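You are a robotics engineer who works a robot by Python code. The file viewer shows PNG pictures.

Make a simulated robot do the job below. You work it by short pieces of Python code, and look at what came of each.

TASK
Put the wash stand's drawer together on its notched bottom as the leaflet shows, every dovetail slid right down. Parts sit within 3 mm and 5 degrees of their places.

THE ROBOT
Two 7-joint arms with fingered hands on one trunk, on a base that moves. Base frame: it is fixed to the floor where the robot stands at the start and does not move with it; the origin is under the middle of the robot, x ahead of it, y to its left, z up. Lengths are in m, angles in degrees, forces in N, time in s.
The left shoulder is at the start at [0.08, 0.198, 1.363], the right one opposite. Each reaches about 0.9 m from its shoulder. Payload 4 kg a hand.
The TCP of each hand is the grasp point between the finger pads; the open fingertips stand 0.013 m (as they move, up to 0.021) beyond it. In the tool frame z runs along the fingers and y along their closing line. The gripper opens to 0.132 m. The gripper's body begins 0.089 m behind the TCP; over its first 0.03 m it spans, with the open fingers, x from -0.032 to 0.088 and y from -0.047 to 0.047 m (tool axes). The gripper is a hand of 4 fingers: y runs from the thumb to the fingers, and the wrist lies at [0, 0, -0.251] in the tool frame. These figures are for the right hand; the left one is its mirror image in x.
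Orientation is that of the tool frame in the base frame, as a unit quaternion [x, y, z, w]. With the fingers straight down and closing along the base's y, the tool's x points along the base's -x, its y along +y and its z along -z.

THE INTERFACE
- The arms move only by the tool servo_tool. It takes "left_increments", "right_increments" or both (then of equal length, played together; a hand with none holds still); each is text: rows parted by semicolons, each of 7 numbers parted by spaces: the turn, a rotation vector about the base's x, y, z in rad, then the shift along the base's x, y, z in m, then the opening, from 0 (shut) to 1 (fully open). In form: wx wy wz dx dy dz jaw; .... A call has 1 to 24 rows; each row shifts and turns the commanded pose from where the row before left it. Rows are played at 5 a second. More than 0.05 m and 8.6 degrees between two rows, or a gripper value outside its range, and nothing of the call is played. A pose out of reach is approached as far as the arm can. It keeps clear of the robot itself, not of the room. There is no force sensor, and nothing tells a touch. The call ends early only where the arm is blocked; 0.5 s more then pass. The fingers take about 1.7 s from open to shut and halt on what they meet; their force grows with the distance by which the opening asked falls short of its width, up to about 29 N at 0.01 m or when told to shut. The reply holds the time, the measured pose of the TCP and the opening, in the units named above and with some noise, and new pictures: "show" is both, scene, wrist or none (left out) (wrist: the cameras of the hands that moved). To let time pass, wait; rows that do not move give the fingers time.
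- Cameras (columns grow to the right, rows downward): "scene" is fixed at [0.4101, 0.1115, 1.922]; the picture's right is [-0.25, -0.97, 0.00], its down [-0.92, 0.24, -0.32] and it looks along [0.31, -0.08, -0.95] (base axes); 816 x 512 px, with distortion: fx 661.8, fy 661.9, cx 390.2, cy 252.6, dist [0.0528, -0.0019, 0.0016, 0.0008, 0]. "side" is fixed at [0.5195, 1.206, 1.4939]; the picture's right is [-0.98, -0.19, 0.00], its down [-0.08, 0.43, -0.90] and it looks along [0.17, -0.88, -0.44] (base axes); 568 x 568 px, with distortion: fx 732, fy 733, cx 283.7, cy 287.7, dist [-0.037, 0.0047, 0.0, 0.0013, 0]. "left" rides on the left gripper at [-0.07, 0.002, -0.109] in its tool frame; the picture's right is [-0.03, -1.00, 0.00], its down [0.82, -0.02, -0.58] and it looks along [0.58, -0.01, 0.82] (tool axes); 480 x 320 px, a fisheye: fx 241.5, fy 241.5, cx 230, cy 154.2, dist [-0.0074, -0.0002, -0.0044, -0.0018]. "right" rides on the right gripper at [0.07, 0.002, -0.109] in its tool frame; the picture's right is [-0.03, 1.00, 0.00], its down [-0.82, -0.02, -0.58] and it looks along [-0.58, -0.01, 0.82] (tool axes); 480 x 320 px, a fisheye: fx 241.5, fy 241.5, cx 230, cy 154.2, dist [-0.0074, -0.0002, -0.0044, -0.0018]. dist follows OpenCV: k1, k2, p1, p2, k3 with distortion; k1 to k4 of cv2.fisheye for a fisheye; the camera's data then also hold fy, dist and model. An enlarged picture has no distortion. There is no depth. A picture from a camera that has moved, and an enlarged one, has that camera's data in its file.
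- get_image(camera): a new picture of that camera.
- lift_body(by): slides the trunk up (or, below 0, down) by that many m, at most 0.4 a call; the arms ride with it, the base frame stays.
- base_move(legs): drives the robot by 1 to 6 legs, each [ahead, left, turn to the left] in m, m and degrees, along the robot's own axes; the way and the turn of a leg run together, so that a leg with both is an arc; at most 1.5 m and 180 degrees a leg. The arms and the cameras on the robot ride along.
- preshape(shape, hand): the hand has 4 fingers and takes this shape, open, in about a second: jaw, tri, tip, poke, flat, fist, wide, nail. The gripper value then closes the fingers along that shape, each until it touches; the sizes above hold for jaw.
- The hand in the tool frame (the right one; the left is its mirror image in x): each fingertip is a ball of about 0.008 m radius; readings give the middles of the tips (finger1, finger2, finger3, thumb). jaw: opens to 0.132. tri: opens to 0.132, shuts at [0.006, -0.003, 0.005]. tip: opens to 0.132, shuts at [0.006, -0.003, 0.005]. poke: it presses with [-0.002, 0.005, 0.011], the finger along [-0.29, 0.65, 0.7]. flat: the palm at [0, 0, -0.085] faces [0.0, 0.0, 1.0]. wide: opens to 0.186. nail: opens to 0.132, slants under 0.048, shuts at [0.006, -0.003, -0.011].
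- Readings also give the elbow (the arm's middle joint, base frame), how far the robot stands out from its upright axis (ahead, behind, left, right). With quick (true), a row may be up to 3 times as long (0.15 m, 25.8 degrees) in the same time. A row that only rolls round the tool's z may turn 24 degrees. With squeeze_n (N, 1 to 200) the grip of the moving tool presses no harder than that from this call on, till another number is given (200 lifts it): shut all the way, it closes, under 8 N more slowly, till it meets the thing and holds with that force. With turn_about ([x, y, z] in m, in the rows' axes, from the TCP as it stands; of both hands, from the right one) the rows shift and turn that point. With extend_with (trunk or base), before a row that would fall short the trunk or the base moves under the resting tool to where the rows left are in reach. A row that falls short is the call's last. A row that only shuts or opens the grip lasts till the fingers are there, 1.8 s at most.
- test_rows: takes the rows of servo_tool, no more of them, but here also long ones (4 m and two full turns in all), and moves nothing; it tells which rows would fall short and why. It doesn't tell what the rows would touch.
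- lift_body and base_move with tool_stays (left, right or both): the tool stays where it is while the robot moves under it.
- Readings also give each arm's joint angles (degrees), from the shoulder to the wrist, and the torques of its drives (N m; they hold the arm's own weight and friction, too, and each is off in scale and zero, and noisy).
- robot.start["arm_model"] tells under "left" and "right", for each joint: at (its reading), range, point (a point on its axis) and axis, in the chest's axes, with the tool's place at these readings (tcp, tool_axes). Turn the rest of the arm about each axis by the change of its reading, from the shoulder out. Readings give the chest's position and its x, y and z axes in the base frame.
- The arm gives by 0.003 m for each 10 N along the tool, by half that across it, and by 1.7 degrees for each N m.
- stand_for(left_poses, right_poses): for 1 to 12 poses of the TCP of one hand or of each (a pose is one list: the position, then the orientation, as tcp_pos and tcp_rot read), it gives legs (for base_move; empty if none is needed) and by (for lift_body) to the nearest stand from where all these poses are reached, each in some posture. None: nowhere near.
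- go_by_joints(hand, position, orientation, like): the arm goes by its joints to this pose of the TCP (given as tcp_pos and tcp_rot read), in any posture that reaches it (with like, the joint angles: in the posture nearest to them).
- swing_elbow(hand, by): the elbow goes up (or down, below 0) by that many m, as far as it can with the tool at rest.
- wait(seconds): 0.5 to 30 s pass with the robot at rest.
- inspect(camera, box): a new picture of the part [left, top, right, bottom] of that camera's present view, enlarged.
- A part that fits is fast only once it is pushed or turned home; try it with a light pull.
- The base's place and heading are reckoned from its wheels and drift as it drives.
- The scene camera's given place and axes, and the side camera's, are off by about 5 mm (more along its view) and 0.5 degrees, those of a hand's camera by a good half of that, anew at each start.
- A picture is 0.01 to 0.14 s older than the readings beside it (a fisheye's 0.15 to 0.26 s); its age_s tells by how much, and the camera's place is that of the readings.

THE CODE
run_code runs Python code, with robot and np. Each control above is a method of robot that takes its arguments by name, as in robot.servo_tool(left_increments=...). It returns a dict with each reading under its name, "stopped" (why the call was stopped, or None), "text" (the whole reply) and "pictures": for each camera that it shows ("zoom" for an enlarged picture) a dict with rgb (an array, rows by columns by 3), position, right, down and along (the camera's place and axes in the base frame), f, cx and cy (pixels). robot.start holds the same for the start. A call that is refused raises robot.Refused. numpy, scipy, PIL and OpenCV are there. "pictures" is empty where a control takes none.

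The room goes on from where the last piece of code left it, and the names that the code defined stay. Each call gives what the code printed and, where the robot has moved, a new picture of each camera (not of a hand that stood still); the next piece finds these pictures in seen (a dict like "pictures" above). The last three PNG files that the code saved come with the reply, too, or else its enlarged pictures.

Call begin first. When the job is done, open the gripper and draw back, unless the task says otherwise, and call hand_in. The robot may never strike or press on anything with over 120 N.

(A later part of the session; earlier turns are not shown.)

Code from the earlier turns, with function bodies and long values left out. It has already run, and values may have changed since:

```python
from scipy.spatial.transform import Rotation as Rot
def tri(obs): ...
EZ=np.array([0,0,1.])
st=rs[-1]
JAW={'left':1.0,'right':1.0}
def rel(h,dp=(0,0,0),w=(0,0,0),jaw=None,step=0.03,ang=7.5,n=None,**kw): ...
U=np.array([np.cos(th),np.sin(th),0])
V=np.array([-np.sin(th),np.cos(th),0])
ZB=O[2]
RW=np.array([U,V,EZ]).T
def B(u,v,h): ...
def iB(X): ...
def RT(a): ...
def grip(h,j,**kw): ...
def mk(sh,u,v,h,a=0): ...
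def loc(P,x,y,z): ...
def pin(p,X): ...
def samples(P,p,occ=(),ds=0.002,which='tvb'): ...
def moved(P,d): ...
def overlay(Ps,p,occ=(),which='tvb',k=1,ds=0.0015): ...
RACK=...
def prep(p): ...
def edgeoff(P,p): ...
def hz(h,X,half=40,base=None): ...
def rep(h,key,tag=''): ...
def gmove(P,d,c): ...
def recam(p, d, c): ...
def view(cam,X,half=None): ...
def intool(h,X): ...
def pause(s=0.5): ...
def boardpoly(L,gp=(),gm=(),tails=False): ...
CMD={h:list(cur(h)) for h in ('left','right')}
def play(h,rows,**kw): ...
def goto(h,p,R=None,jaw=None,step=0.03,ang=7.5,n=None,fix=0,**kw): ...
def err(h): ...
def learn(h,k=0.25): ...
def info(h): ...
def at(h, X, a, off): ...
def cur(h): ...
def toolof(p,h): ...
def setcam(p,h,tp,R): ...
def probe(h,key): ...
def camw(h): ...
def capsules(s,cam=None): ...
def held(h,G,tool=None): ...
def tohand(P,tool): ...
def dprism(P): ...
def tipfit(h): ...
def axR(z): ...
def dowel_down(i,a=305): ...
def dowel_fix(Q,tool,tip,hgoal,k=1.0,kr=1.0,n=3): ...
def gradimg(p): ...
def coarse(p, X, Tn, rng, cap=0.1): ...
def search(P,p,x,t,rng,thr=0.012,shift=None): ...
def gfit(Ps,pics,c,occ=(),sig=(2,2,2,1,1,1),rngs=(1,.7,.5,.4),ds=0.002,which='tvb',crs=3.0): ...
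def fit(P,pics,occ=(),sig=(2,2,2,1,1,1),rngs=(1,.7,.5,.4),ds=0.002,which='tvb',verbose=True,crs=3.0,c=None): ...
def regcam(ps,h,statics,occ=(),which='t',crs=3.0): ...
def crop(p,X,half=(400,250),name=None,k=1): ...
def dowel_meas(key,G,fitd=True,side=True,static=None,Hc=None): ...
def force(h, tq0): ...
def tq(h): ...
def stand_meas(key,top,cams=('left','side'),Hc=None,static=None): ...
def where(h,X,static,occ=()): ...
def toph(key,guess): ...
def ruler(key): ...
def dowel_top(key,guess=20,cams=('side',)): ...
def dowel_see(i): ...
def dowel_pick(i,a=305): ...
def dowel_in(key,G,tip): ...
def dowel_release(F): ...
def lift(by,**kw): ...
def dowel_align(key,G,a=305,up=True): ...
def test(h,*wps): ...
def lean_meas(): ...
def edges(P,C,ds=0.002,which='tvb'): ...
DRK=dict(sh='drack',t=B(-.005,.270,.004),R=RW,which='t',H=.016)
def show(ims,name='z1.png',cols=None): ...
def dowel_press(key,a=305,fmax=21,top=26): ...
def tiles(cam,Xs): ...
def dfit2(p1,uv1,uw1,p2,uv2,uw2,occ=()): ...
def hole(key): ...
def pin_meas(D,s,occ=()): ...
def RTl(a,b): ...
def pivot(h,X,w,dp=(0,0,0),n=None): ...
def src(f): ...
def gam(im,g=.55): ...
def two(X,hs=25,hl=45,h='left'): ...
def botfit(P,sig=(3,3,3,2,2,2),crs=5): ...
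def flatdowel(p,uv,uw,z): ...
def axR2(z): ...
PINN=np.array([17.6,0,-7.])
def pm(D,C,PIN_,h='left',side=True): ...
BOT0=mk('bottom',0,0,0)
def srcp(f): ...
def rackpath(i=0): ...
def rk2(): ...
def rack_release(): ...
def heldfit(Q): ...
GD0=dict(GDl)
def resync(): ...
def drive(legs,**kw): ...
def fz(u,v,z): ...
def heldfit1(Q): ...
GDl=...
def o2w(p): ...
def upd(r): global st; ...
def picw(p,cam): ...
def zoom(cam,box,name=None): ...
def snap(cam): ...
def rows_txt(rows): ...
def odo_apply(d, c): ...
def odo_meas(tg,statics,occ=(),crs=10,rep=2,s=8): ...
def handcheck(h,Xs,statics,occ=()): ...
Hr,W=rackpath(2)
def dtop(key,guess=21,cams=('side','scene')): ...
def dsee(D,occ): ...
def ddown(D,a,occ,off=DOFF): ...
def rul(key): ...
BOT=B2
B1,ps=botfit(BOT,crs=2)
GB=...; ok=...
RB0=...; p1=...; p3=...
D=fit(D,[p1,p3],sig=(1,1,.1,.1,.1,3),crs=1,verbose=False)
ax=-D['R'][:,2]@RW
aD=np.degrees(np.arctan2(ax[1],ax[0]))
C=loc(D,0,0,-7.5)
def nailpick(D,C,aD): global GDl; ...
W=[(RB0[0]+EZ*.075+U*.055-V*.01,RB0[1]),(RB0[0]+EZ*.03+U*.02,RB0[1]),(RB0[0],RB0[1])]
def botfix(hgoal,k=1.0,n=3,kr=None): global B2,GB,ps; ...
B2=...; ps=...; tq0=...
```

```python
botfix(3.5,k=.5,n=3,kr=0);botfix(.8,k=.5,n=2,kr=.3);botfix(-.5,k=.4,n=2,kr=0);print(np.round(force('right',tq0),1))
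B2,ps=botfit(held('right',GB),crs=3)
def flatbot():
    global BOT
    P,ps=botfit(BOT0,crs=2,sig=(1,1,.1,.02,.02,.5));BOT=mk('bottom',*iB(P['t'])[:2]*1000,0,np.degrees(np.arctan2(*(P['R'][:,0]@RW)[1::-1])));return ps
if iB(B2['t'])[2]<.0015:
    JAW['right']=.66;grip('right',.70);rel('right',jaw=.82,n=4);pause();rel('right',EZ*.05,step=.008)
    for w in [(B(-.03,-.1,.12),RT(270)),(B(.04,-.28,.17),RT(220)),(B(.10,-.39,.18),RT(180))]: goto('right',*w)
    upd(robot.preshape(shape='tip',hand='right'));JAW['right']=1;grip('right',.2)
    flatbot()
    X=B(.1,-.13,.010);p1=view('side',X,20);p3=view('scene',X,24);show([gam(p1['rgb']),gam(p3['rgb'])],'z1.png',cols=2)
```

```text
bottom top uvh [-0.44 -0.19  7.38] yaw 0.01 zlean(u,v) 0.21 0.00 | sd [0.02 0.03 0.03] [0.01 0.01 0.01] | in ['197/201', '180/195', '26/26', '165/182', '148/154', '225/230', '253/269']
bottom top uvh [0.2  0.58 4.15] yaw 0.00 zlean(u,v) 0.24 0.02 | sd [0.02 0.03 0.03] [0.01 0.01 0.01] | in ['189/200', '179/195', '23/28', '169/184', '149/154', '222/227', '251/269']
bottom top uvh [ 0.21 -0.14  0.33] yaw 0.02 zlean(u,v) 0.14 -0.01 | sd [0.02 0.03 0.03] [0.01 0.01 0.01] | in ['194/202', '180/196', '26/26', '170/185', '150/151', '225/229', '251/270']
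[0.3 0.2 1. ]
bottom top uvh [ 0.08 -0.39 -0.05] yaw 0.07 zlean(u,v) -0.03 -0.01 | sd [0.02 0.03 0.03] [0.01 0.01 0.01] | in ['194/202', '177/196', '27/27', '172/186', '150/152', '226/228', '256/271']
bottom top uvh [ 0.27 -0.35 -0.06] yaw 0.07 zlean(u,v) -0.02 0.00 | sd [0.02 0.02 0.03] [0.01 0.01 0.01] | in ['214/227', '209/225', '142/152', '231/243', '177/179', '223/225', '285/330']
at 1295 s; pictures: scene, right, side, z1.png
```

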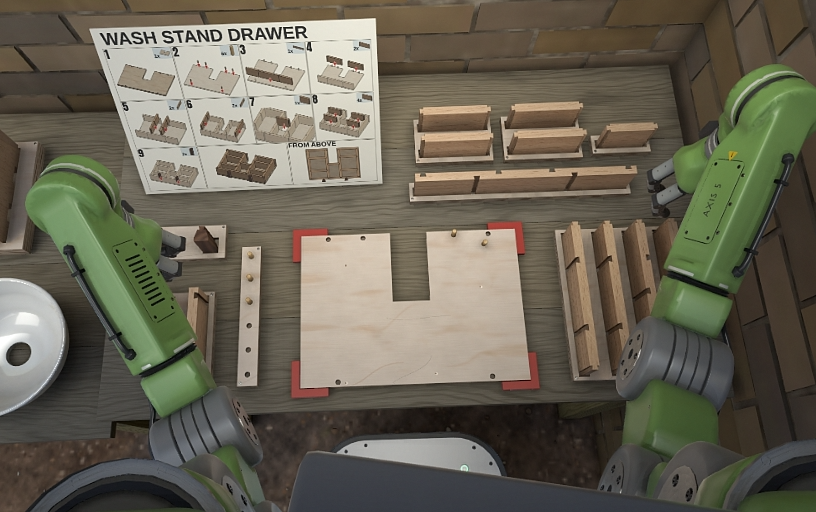

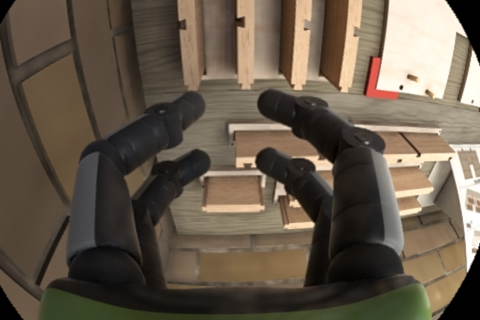

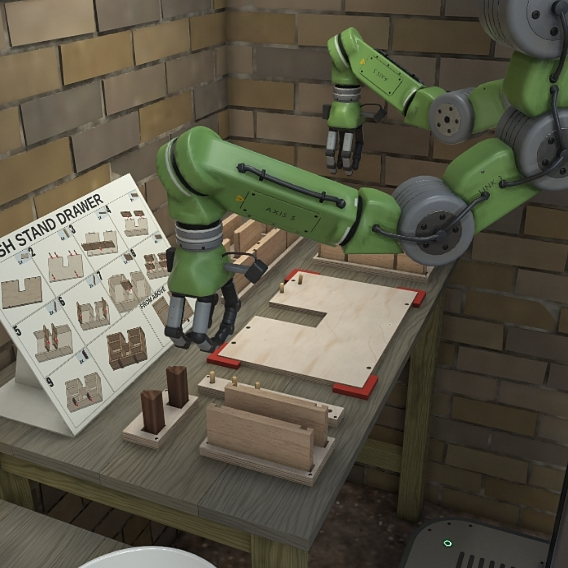

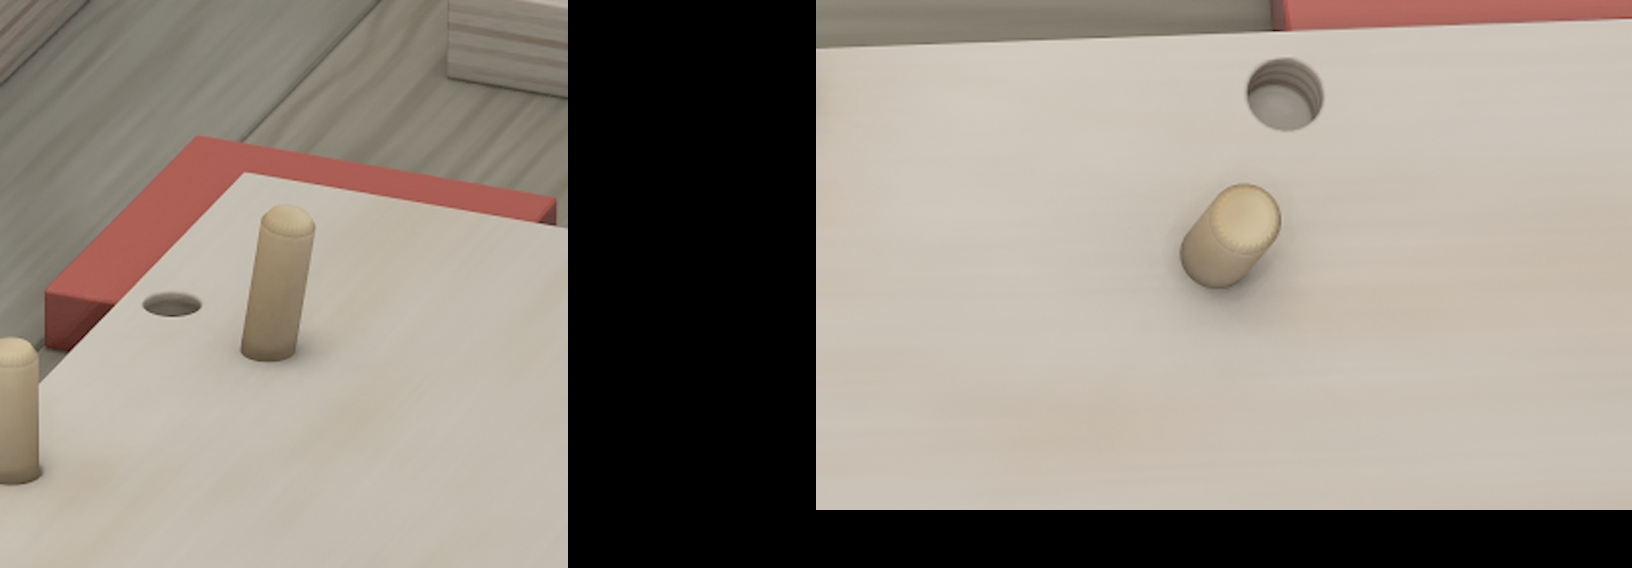

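```python
def fitDE(p1,p3,P):
    P=fit(P,[p1,p3],occ=[BOT],sig=(3,3,3,5,5,.01),crs=4,c=loc(P,0,0,-10),verbose=False);P=fit(P,[p1,p3],occ=[BOT],sig=(1,1,1,3,3,.01),crs=1,c=loc(P,0,0,-10));return P
X1,_=tri([(p1,(288,218)),(p3,(1247-816,217))]);X2,_=tri([(p1,(268,349)),(p3,(1214-816,258))]);print(iB(X1),iB(X2))
DE=fitDE(p1,p3,dict(sh='dowel',t=X1,R=axR(X1-X2)))
DOFR=np.array([18.3,0,-4.])
def alongR(z,a):
    w=np.cross(EZ,z);return Rot.from_rotvec(w/np.linalg.norm(w)*np.arcsin(np.linalg.norm(w))).as_matrix()@RT(a)
Re=alongR(DE['R'][:,2],180)
W=[at('right',DE['t']+[0,0,.09],Re,DOFR),at('right',loc(DE,0,0,25),Re,DOFR)]
if test('right',*W,at('right',DE['t'],Re,DOFR)):
    goto('right',B(.1,-.25,.15),RT(180));goto('right',*W[0]);goto('right',*W[1],step=.012);pause();learn('right')
    pr=view('right',loc(DE,0,0,-8),40);p1=view('side',loc(DE,0,0,-8),20)
    DE2=fit(DE,[pr,p1],occ=[BOT],sig=(2,2,2,3,3,.01),crs=3,c=loc(DE,0,0,-10));show([overlay([DE2],x) for x in (pr,p1)],'z1.png',cols=2);print(st['right_fingertips'])
```

```text
[ 0.101  -0.1301  0.0217] [ 0.1036 -0.1295  0.0004]
dowel top uvh [ 100.71 -129.99   22.69] yaw 0.15 zlean(u,v) -8.26 -0.52 | sd [0.06 0.07 0.12] [0.58 0.41 0.01] | in ['78/78', '73/73']
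test right [ 119. -130.   21.] every row is in reach
dowel top uvh [  99.03 -132.24   25.57] yaw 0.10 zlean(u,v) -8.40 -0.85 | sd [0.18 0.28 0.27] [1.39 1.26 0.01] | in ['15/85', '24/70']
[[0.0179, 0.0211, 0.0049], [-0.0178, 0.0212, 0.0057], [-0.0173, -0.0215, 0.0053], [0.0191, -0.0213, 0.0052]]
at 1305 s; pictures: scene, right, side, z1.png
```

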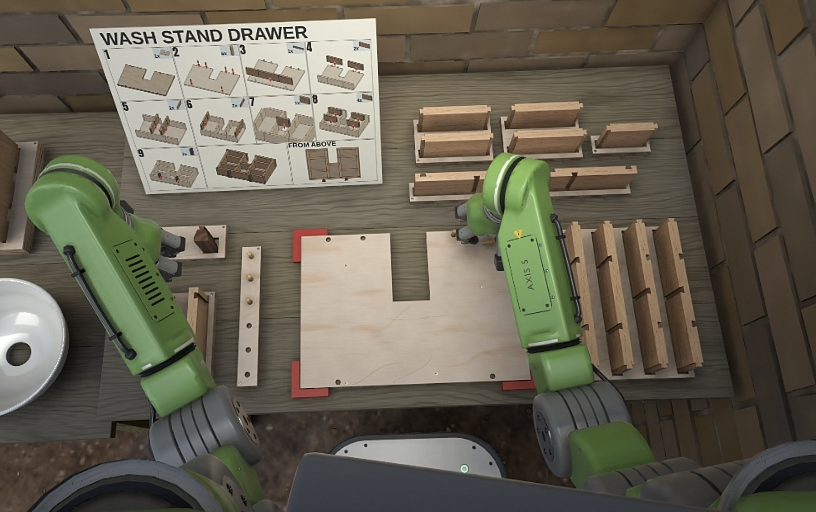

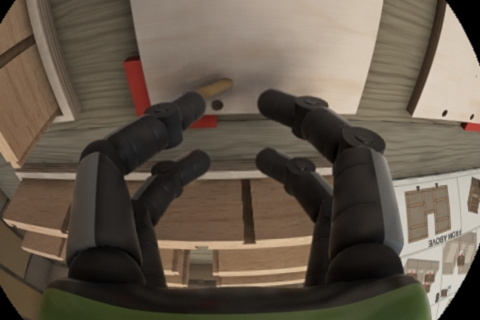

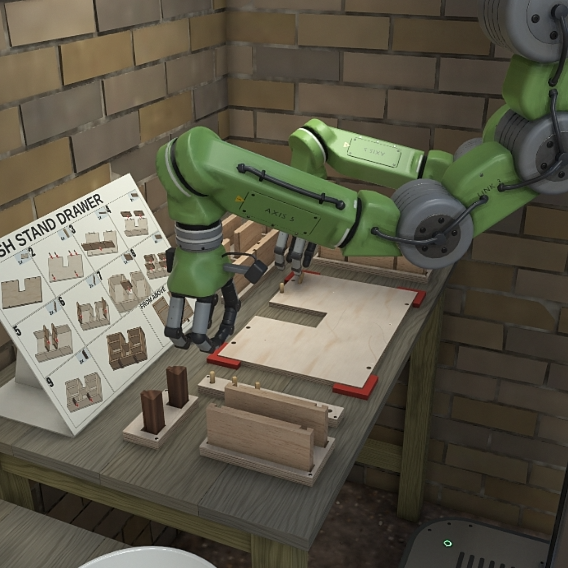

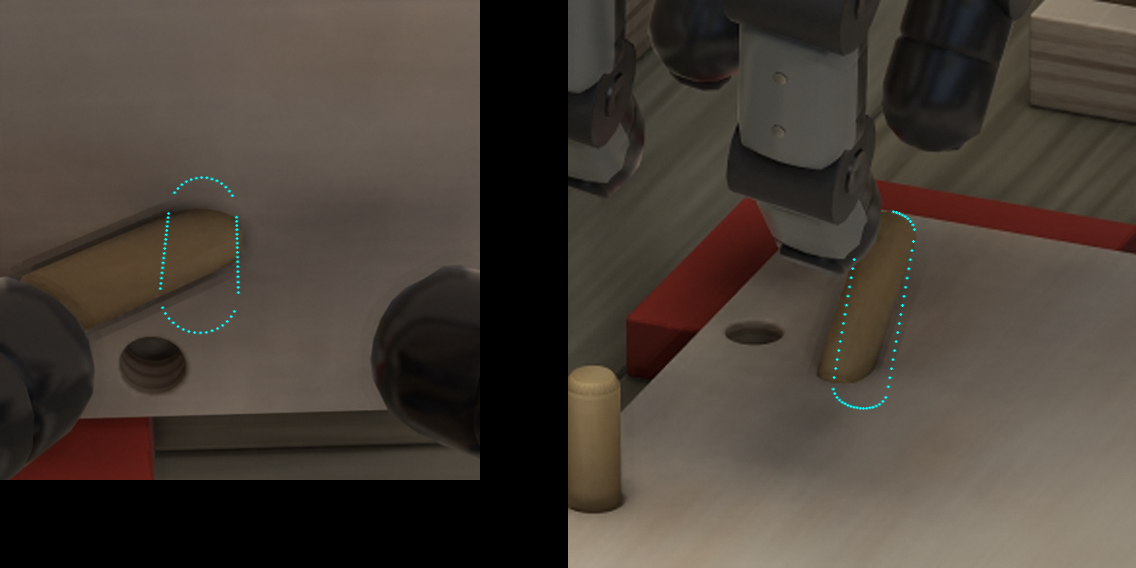

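```python
ims=[];X=B(.103,-.135,.008)
for k in range(4):
    ims+=two(X,20,40,'right');pause(3)
show(ims[0::2]+ims[1::2],'z1.png',cols=4)
```

```text
at 1317 s; pictures: scene, side, z1.png
```

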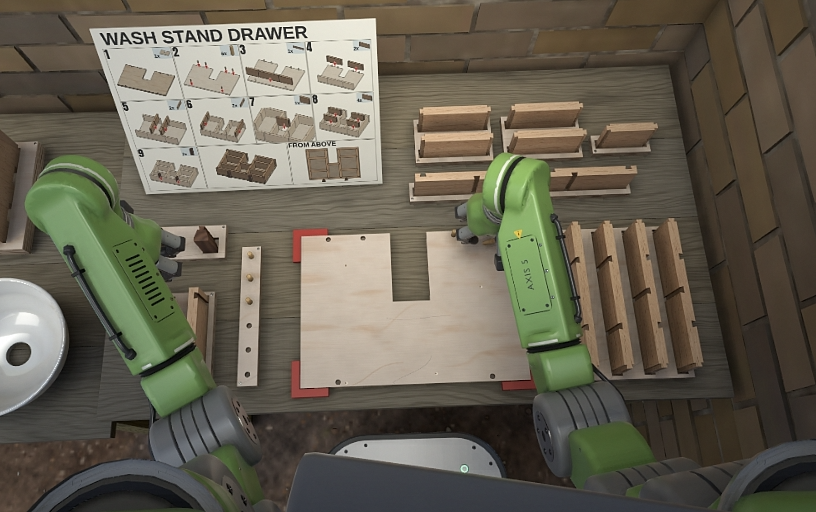

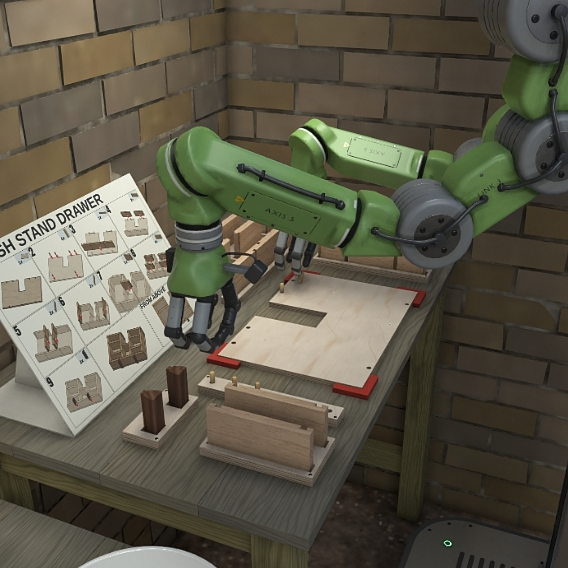

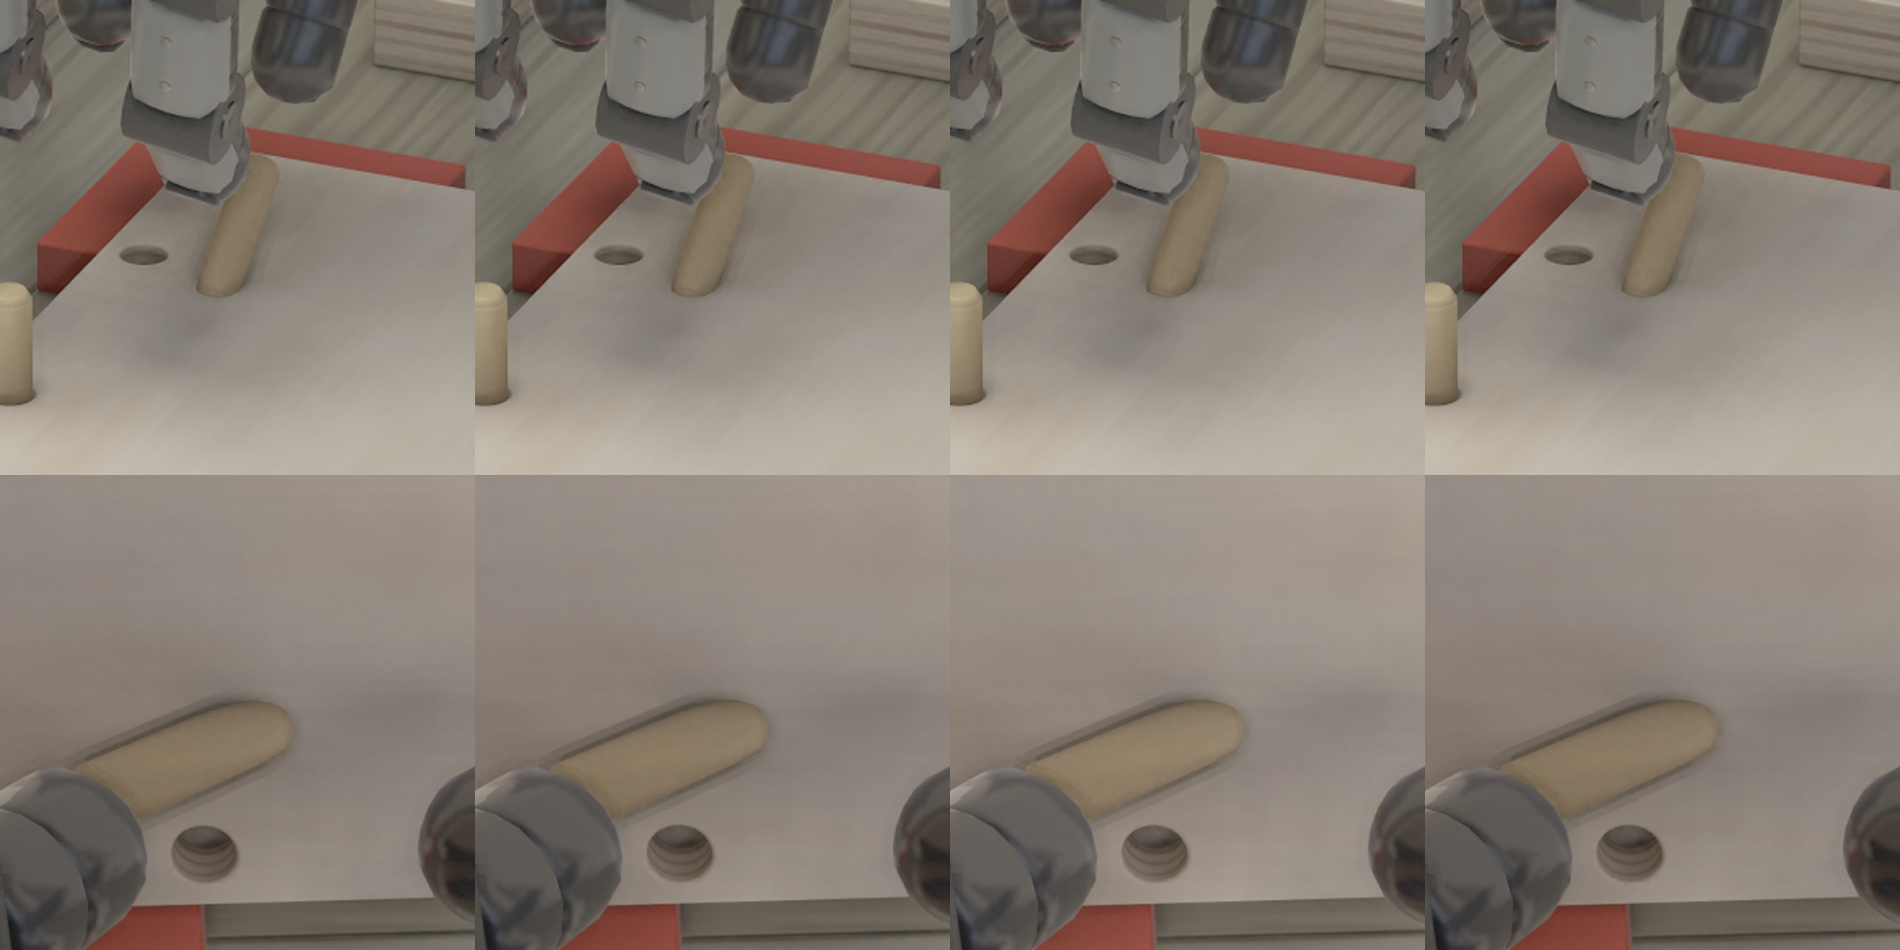

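```python
rel('right',EZ*.03-U*.0,step=.01);pause();X=B(.103,-.138,.008)
pr=view('right',X,35);p1=view('side',X,18);show([gam(pr['rgb']),gam(p1['rgb'])],'z1.png',cols=2)
```

```text
at 1319 s; pictures: scene, right, side, z1.png
```

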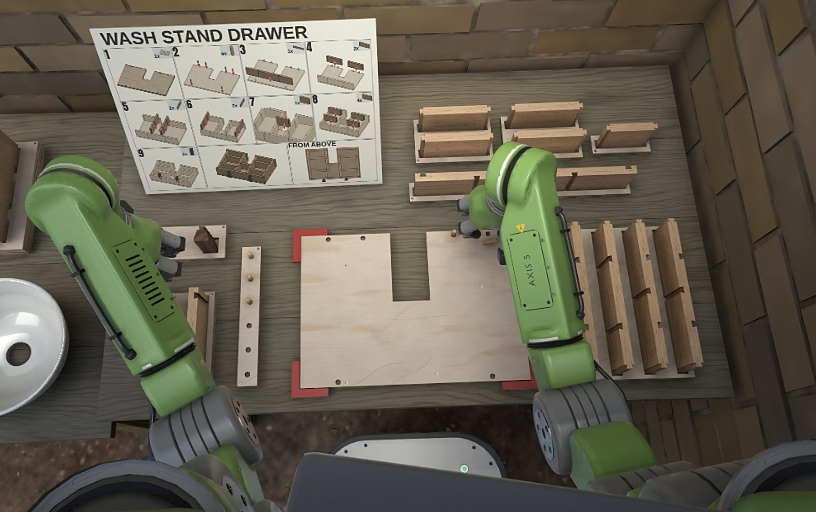

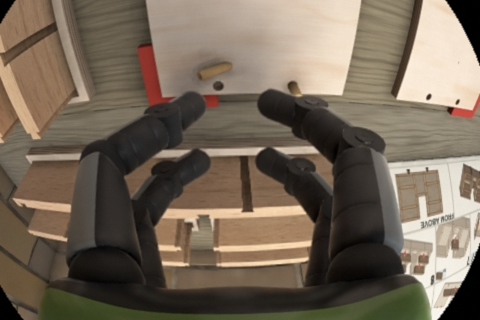

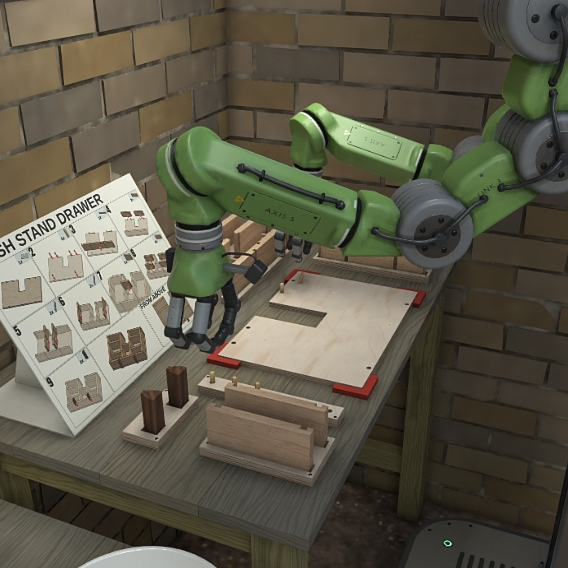

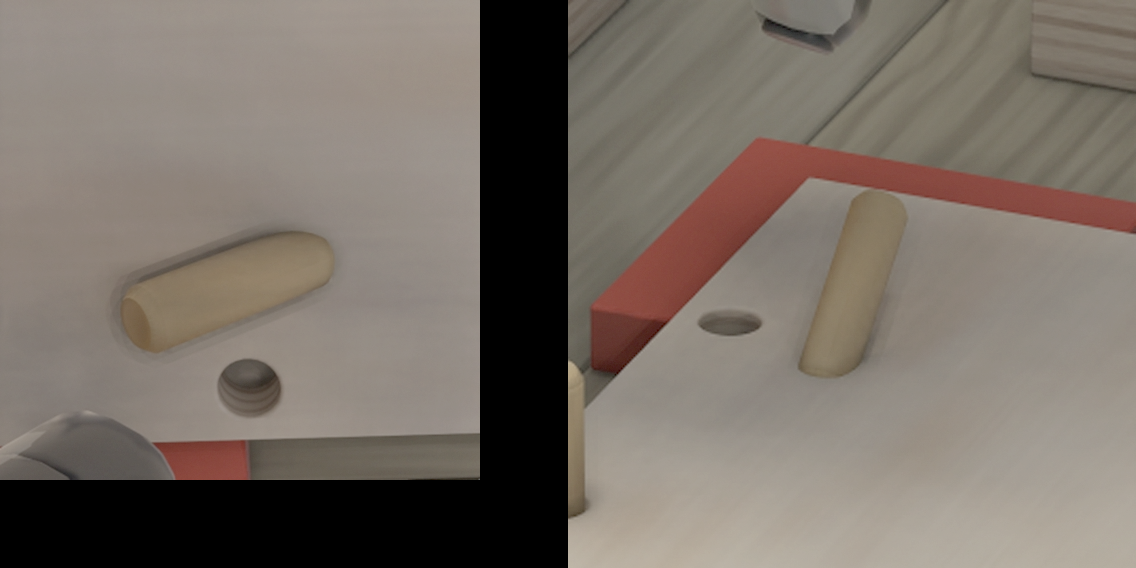

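```python
(pr,),d,inl=regcam([pr],'right',[BOT])
X1,e1=tri([(pr,(137,324)),(p1,(880-568,207))]);X2,e2=tri([(pr,(322,258)),(p1,(828-568,365))]);print(iB(X1),iB(X2),e1,e2)
DE=dict(sh='dowel',t=X1,R=axR2((X1-X2)/np.linalg.norm(X1-X2)))
for c_ in (2,1): DE=fit(DE,[pr,p1],occ=[BOT],sig=(2,2,2,6,6,6),crs=c_,c=loc(DE,0,0,-10),verbose=False)
z=DE['R'][:,2]@RW;print(iB(DE['t'])*1000,iB(loc(DE,0,0,-30))*1000,z,np.degrees(np.arcsin(z[2])),np.degrees(np.arctan2(z[1],z[0])),DE['inl'])
show([overlay([DE],x,[BOT]) for x in (pr,p1)],'z1.png',cols=2)
```

```text
[ 0.1062 -0.151   0.0149] [ 0.1046 -0.1288  0.0015] [0.0002 0.0002] [0.0002 0.0002]
[ 106.0769 -151.9206   15.2752] [ 103.4562 -125.41      1.4795] [ 0.0874 -0.8837  0.4599] 27.377770763142614 -84.35429065280324 ['67/110', '85/100']
at 1319 s; pictures: z1.png
```

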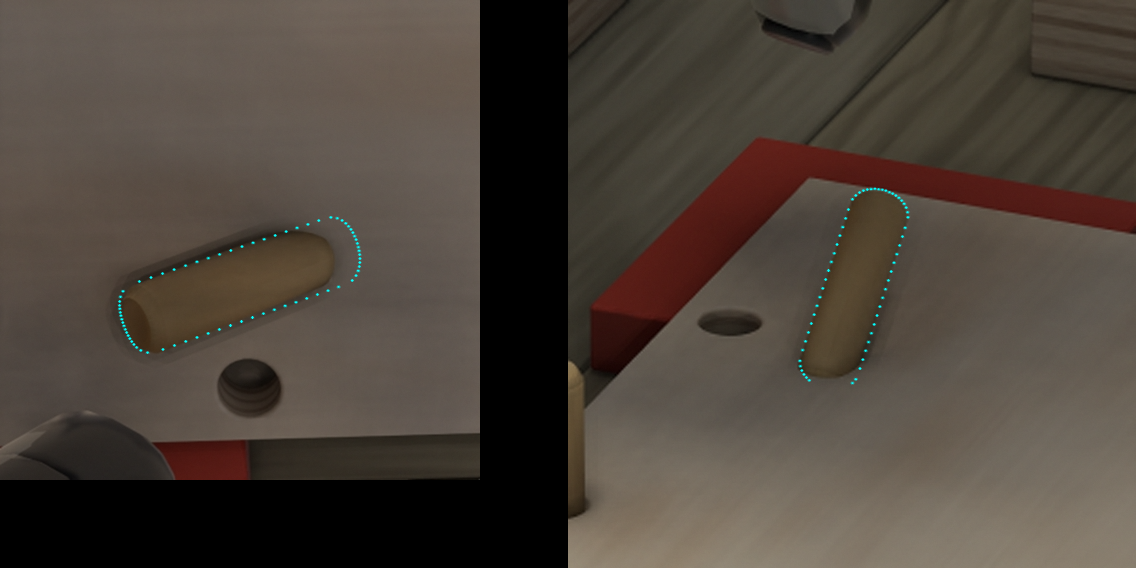

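```python
zz=X1-B(.1045,-.131,0);zz/=np.linalg.norm(zz);DE=dict(sh='dowel',t=X1+zz*.0005,R=axR2(zz));Cp=loc(DE,0,0,-7);print(iB(Cp))
PR=np.array([18.2,0,5.]);aE=275
Cq=Cp.copy();Cq[2]=max(Cq[2],ZB+.011)
W=[at('right',Cq+[0,0,.07],aE-45,PR),at('right',Cq+[0,0,.06],aE,PR),at('right',Cq+[0,0,.022],aE,PR)]
if test('right',*W,at('right',Cq,aE,PR)):
    goto('right',*W[0],jaw=.16);goto('right',*W[1]);goto('right',*W[2],step=.008);pause();learn('right');goto('right',*at('right',Cq+[0,0,.010],aE,PR),step=.004);pause()
    pr=view('right',Cq,45);(pr,),d,inl=regcam([pr],'right',[BOT],occ=[dprism(DE)]);tool=toolof(pr,'right');e=(Cq-tool[0])@tool[1]*1000-PR;print(inl,e,st['right_fingertips'])
    show([overlay([DE,BOT],pr,which='t'),overlay([DE],view('side',Cq,20),[BOT])],'z1.png',cols=2)
```

```text
[ 0.1057 -0.1458  0.011 ]
test right [ 104. -128.   16.] every row is in reach
[] [-0.4371 -1.5908  9.4461] [[0.0186, 0.0187, 0.0047], [-0.0184, 0.0189, 0.0049], [-0.0185, -0.0192, 0.0045], [0.019, -0.0179, 0.0053]]
at 1326 s; pictures: scene, right, side, z1.png
```

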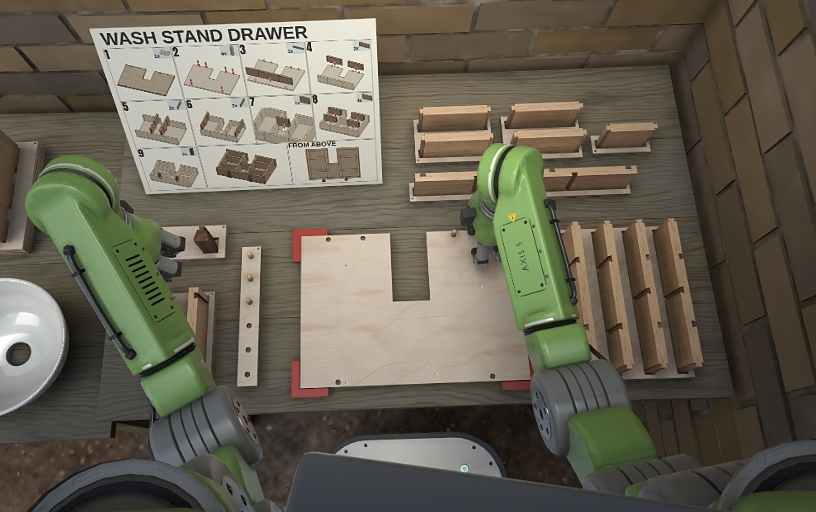

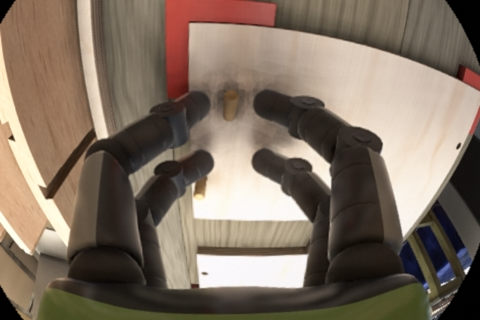

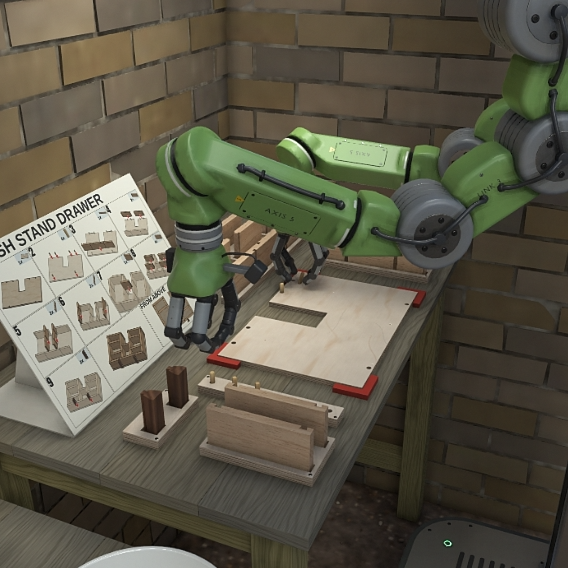

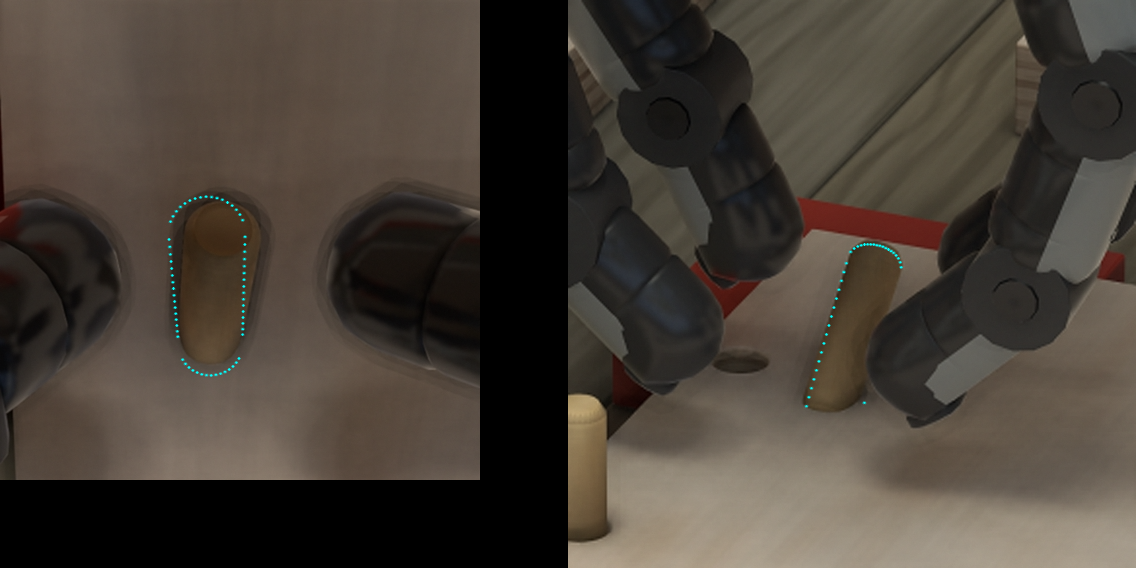

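```python
tq0=tq('right');rel('right',CMD['right'][1]@np.array([-.3,-.4,9.5])/1000,n=3);pause();print(np.round(force('right',tq0),1));info('right');ims=two(Cq,20,45,'right')
grip('right',0,squeeze_n=7);pause();print(st['right_fingertips'],np.round(force('right',tq0),1));ims+=two(Cq,20,45,'right')
dr=zz*.7+EZ*.5;dr/=np.linalg.norm(dr)
for k in range(2):
    rel('right',dr*.003,n=3);pause();print(st['right_fingertips'][0],st['right_fingertips'][3],np.round(force('right',tq0),1));ims+=two(Cq,20,45,'right')
show(ims[0::2]+ims[1::2],'z1.png',cols=4)
```

```text
[ 0.2 -0.   0.4]
right uvh [ 103.8 -126.5   16.5] yaw 275.06 lean -0.18 0.14 err [-0.8  0.8 -0. ] [0.14 0.18 0.06] w 0.0223 q [-9.8, 3.9, 25.8, 63.9, 142.2, 114.7, -33.7] chest 1.4112999999999998
[[0.0177, 0.009, 0.0046], [-0.0177, 0.006, 0.0041], [-0.0182, -0.0067, 0.0034], [0.0189, -0.0066, 0.0047]] [1.  0.3 1.1]
[0.0177, 0.0055, 0.0035] [0.0191, -0.0034, 0.004] [-0.9  0.5  2.6]
[0.0177, 0.0055, 0.0035] [0.0191, -0.0034, 0.004] [ 0.2  0.2 -0.1]
at 1332 s; pictures: scene, right, side, z1.png
```

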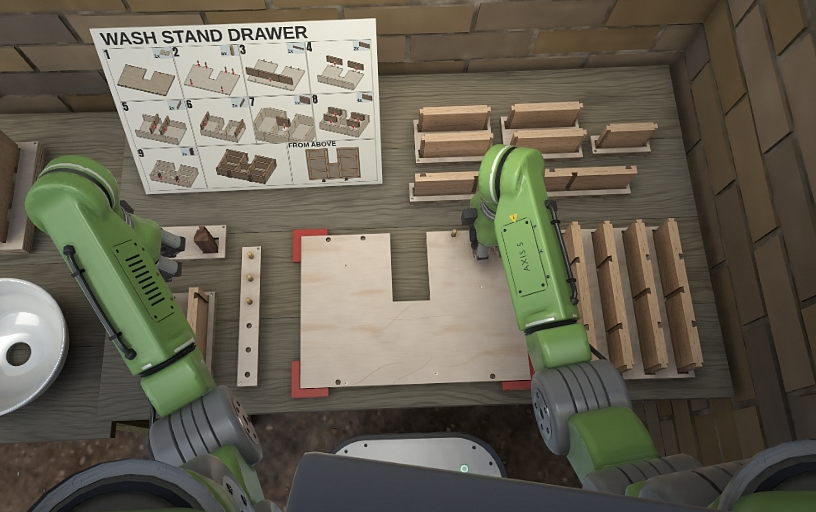

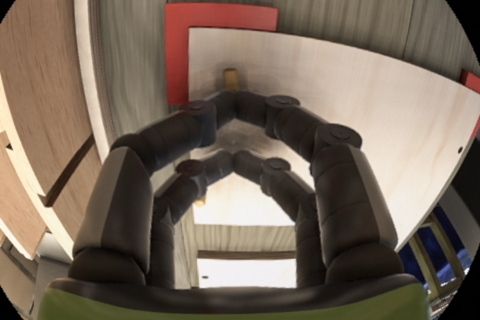

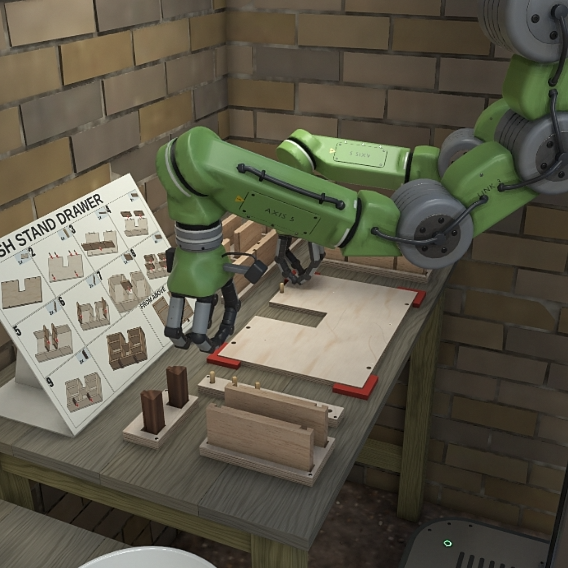

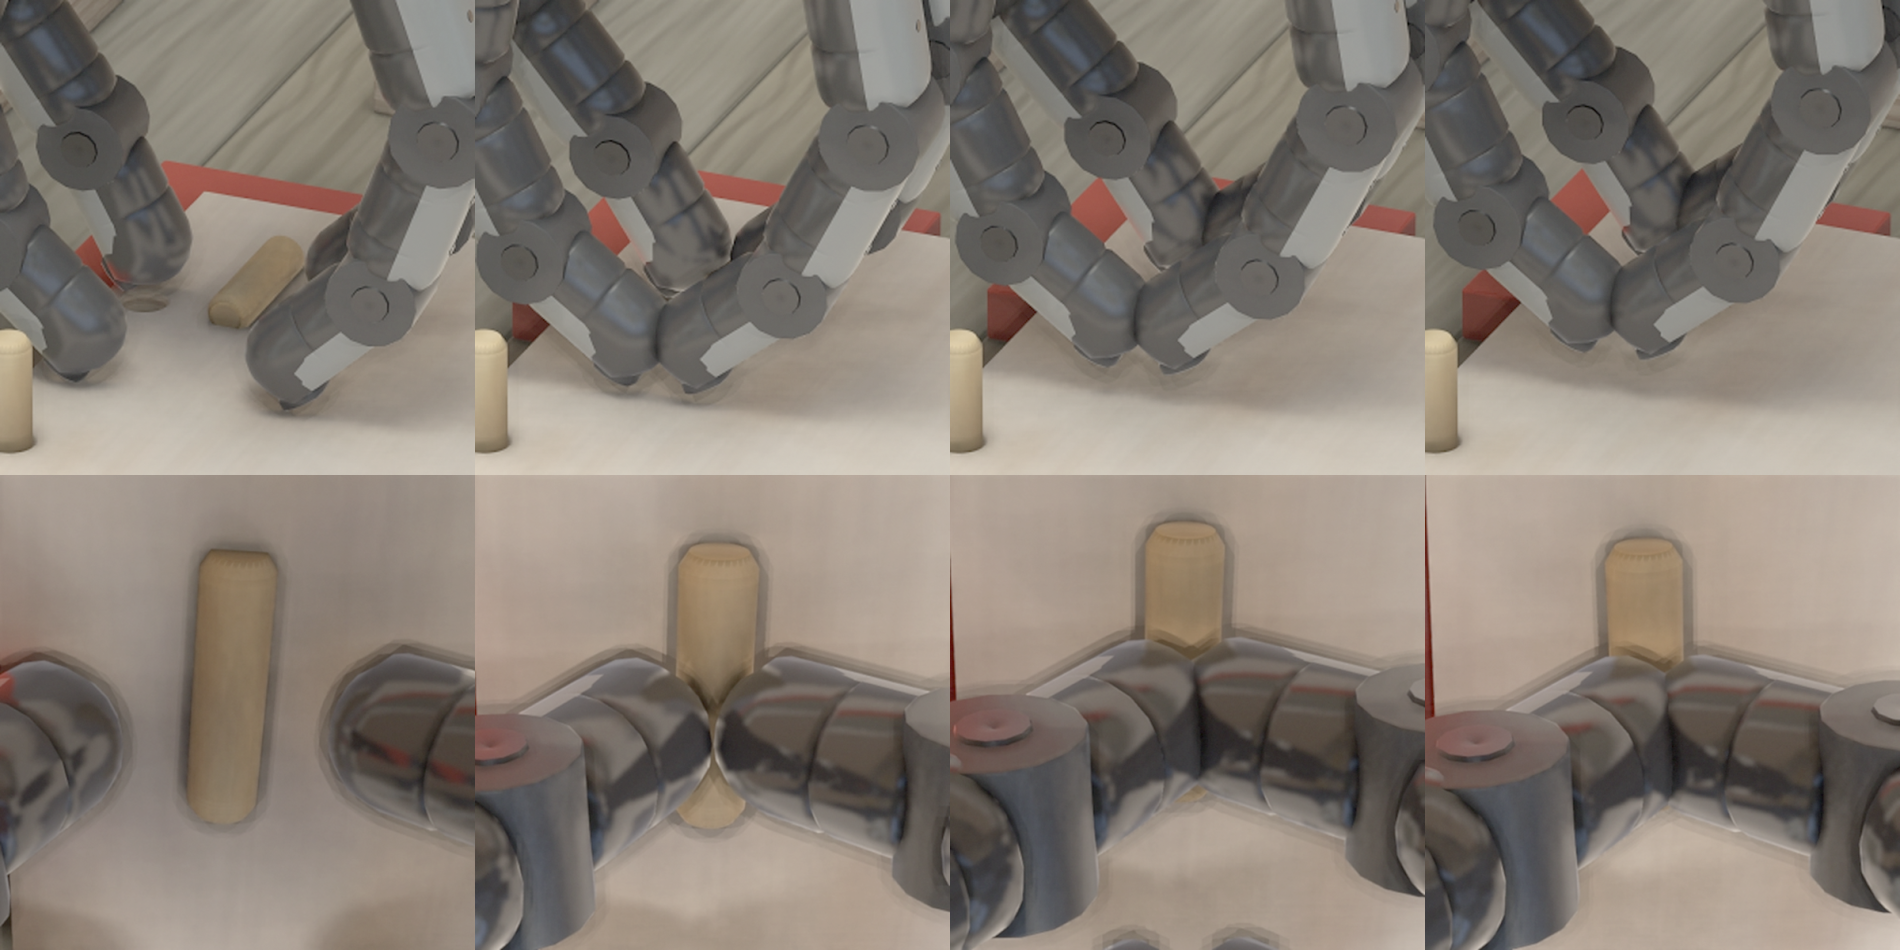

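```python
rel('right',EZ*.06,step=.012);grip('right',.2);goto('right',B(.08,-.25,.16),RT(220));goto('right',B(.10,-.39,.18),RT(180));pause(1)
X=B(.103,-.143,.004);p1=view('side',X,18);p3=view('scene',X,24);show([gam(p1['rgb']),gam(p3['rgb'])],'z1.png',cols=2)
```

```text
at 1340 s; pictures: scene, right, side, z1.png
```

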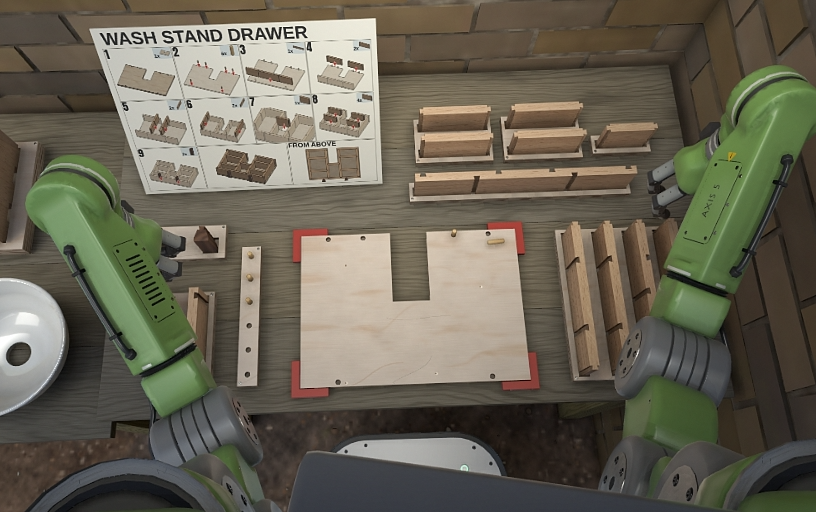

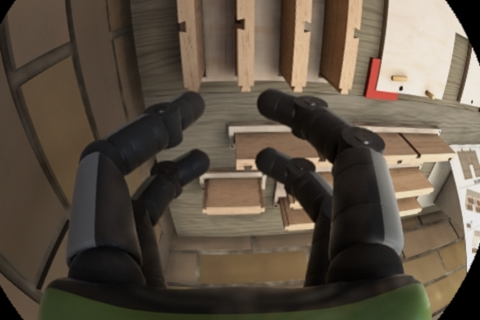

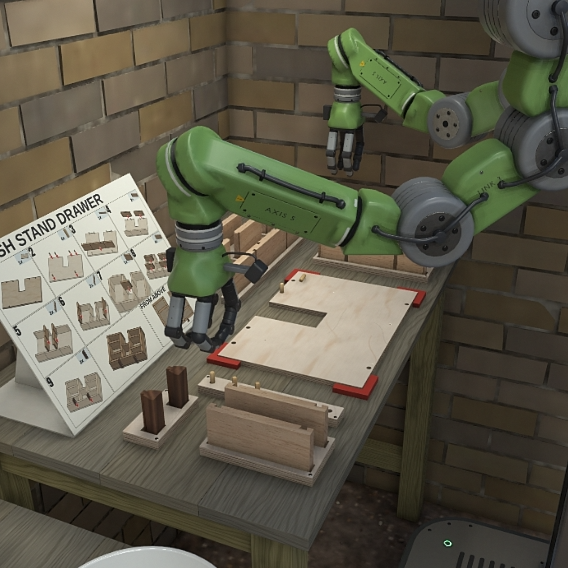

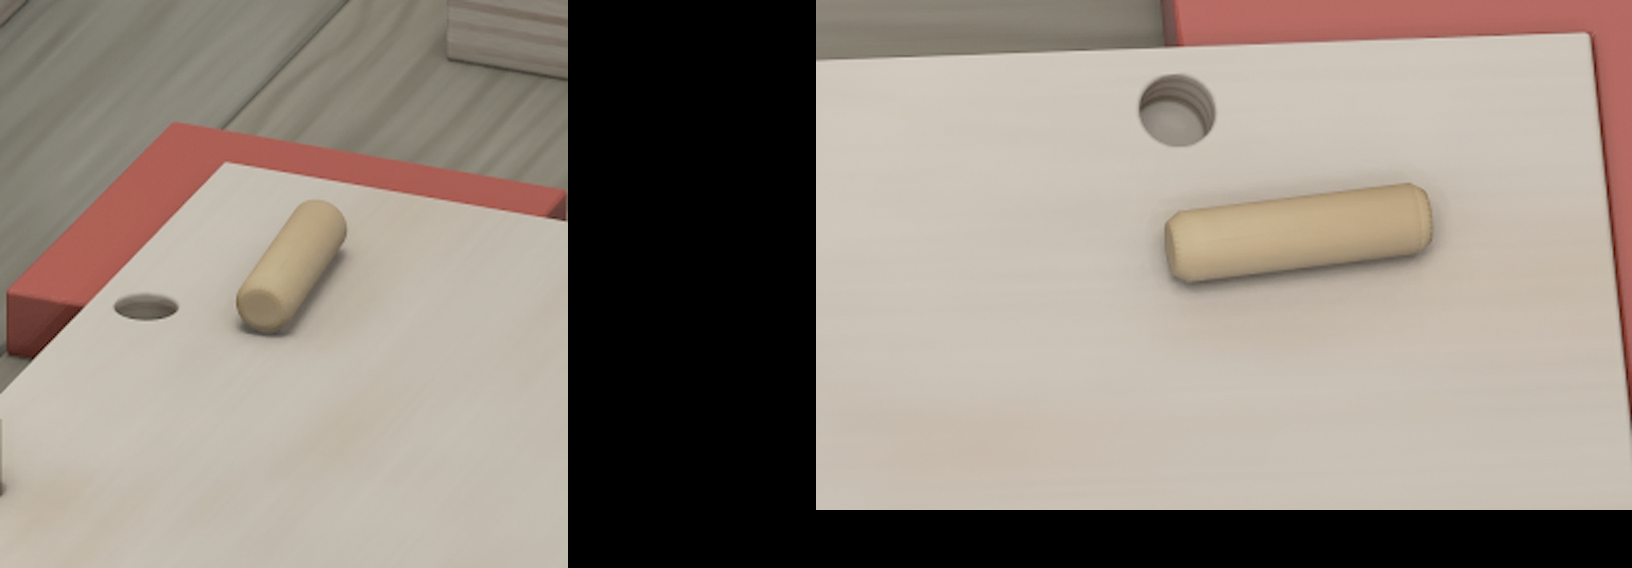

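```python
DL5=flatdowel(p3,(1172-816,246),(1428-816,218),ZB+.004);DL5=fit(DL5,[p1,p3],sig=(1,1,.1,.1,.1,3),crs=1,verbose=False);print(iB(DL5['t'])*1000,iB(loc(DL5,0,0,-30))*1000,DL5['inl'])
def rmeas(G):
    # wrist picture only counts; the side picture is used with the back panels hiding
    P=held('left',G);p=view('left',(Hr+P['t'])/2,45);(p,),d,inl=regcam([p],'left',[DRK],occ=[dprism(P)]);tool=toolof(p,'left');Q=held('left',G,tool)
    q=view('side',Q['t']-[0,0,.015]);Q=fit(Q,[p,q],occ=[DRK,RACK['b1'],RACK['b2']],sig=(.7,.7,.7,2,2,.01),verbose=False,crs=1,c=loc(Q,0,0,-9))
    tip=(loc(Q,0,0,-30)-Hr)@RW*1000;print('tip-hole',np.round(tip,2),inl,Q['inl'])
    return tip,[overlay([Q,DRK],crop(p,loc(Q,0,0,-20),(140,140),k=1.4),which='t',ds=.001)]
def to_rack(i,pre=()):
    global Hr,W
    Hr,W=rackpath(i)
    if not test('left',*pre,*W): return []
    for w in list(pre)+W[:-1]: goto('left',*w,step=.02,ang=6)
    goto('left',*W[-1],step=.008);pause();info('left');ims=[]
    for hg in (4,2,1.5):
        tip,i1=rmeas(GDl);ims+=i1;rel('left',RW@np.array([-tip[0]*.7,-tip[1]*.7,hg-tip[2]])/1000,n=3);pause()
    tip,i1=rmeas(GDl);return ims+i1
show(to_rack(3,[(B(.07,.25,.14),RT(0))]),'z1.png',cols=4)
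```

```text
len 28.866823304032042
[ 105.1168 -135.5188    3.9521] [ 107.8619 -165.393     3.941 ] ['88/104', '105/110']
test left [-19. 278.  55.] every row is in reach
left uvh [-24.1 281.   54.1] yaw 233.09 lean 32.38 46.75 err [-5.   2.6 -0.7] [0.12 0.25 0.26] w 0.0006 q [-36.8, -28.7, 24.9, 65.2, 62.9, 107.9, -6.0] chest 1.4127
tip-hole [-3.19  5.16 10.94] ['49/49'] ['31/43', '65/74']
tip-hole [-0.5  0.1  5.7] ['42/42'] ['40/41', '8/57']
tip-hole [-0.3  -0.01  2.42] ['35/39'] ['39/39', '8/48']
tip-hole [-0.65 -1.34  0.05] ['33/33'] ['19/44', '20/45']
at 1360 s; pictures: scene, left, side, z1.png
```

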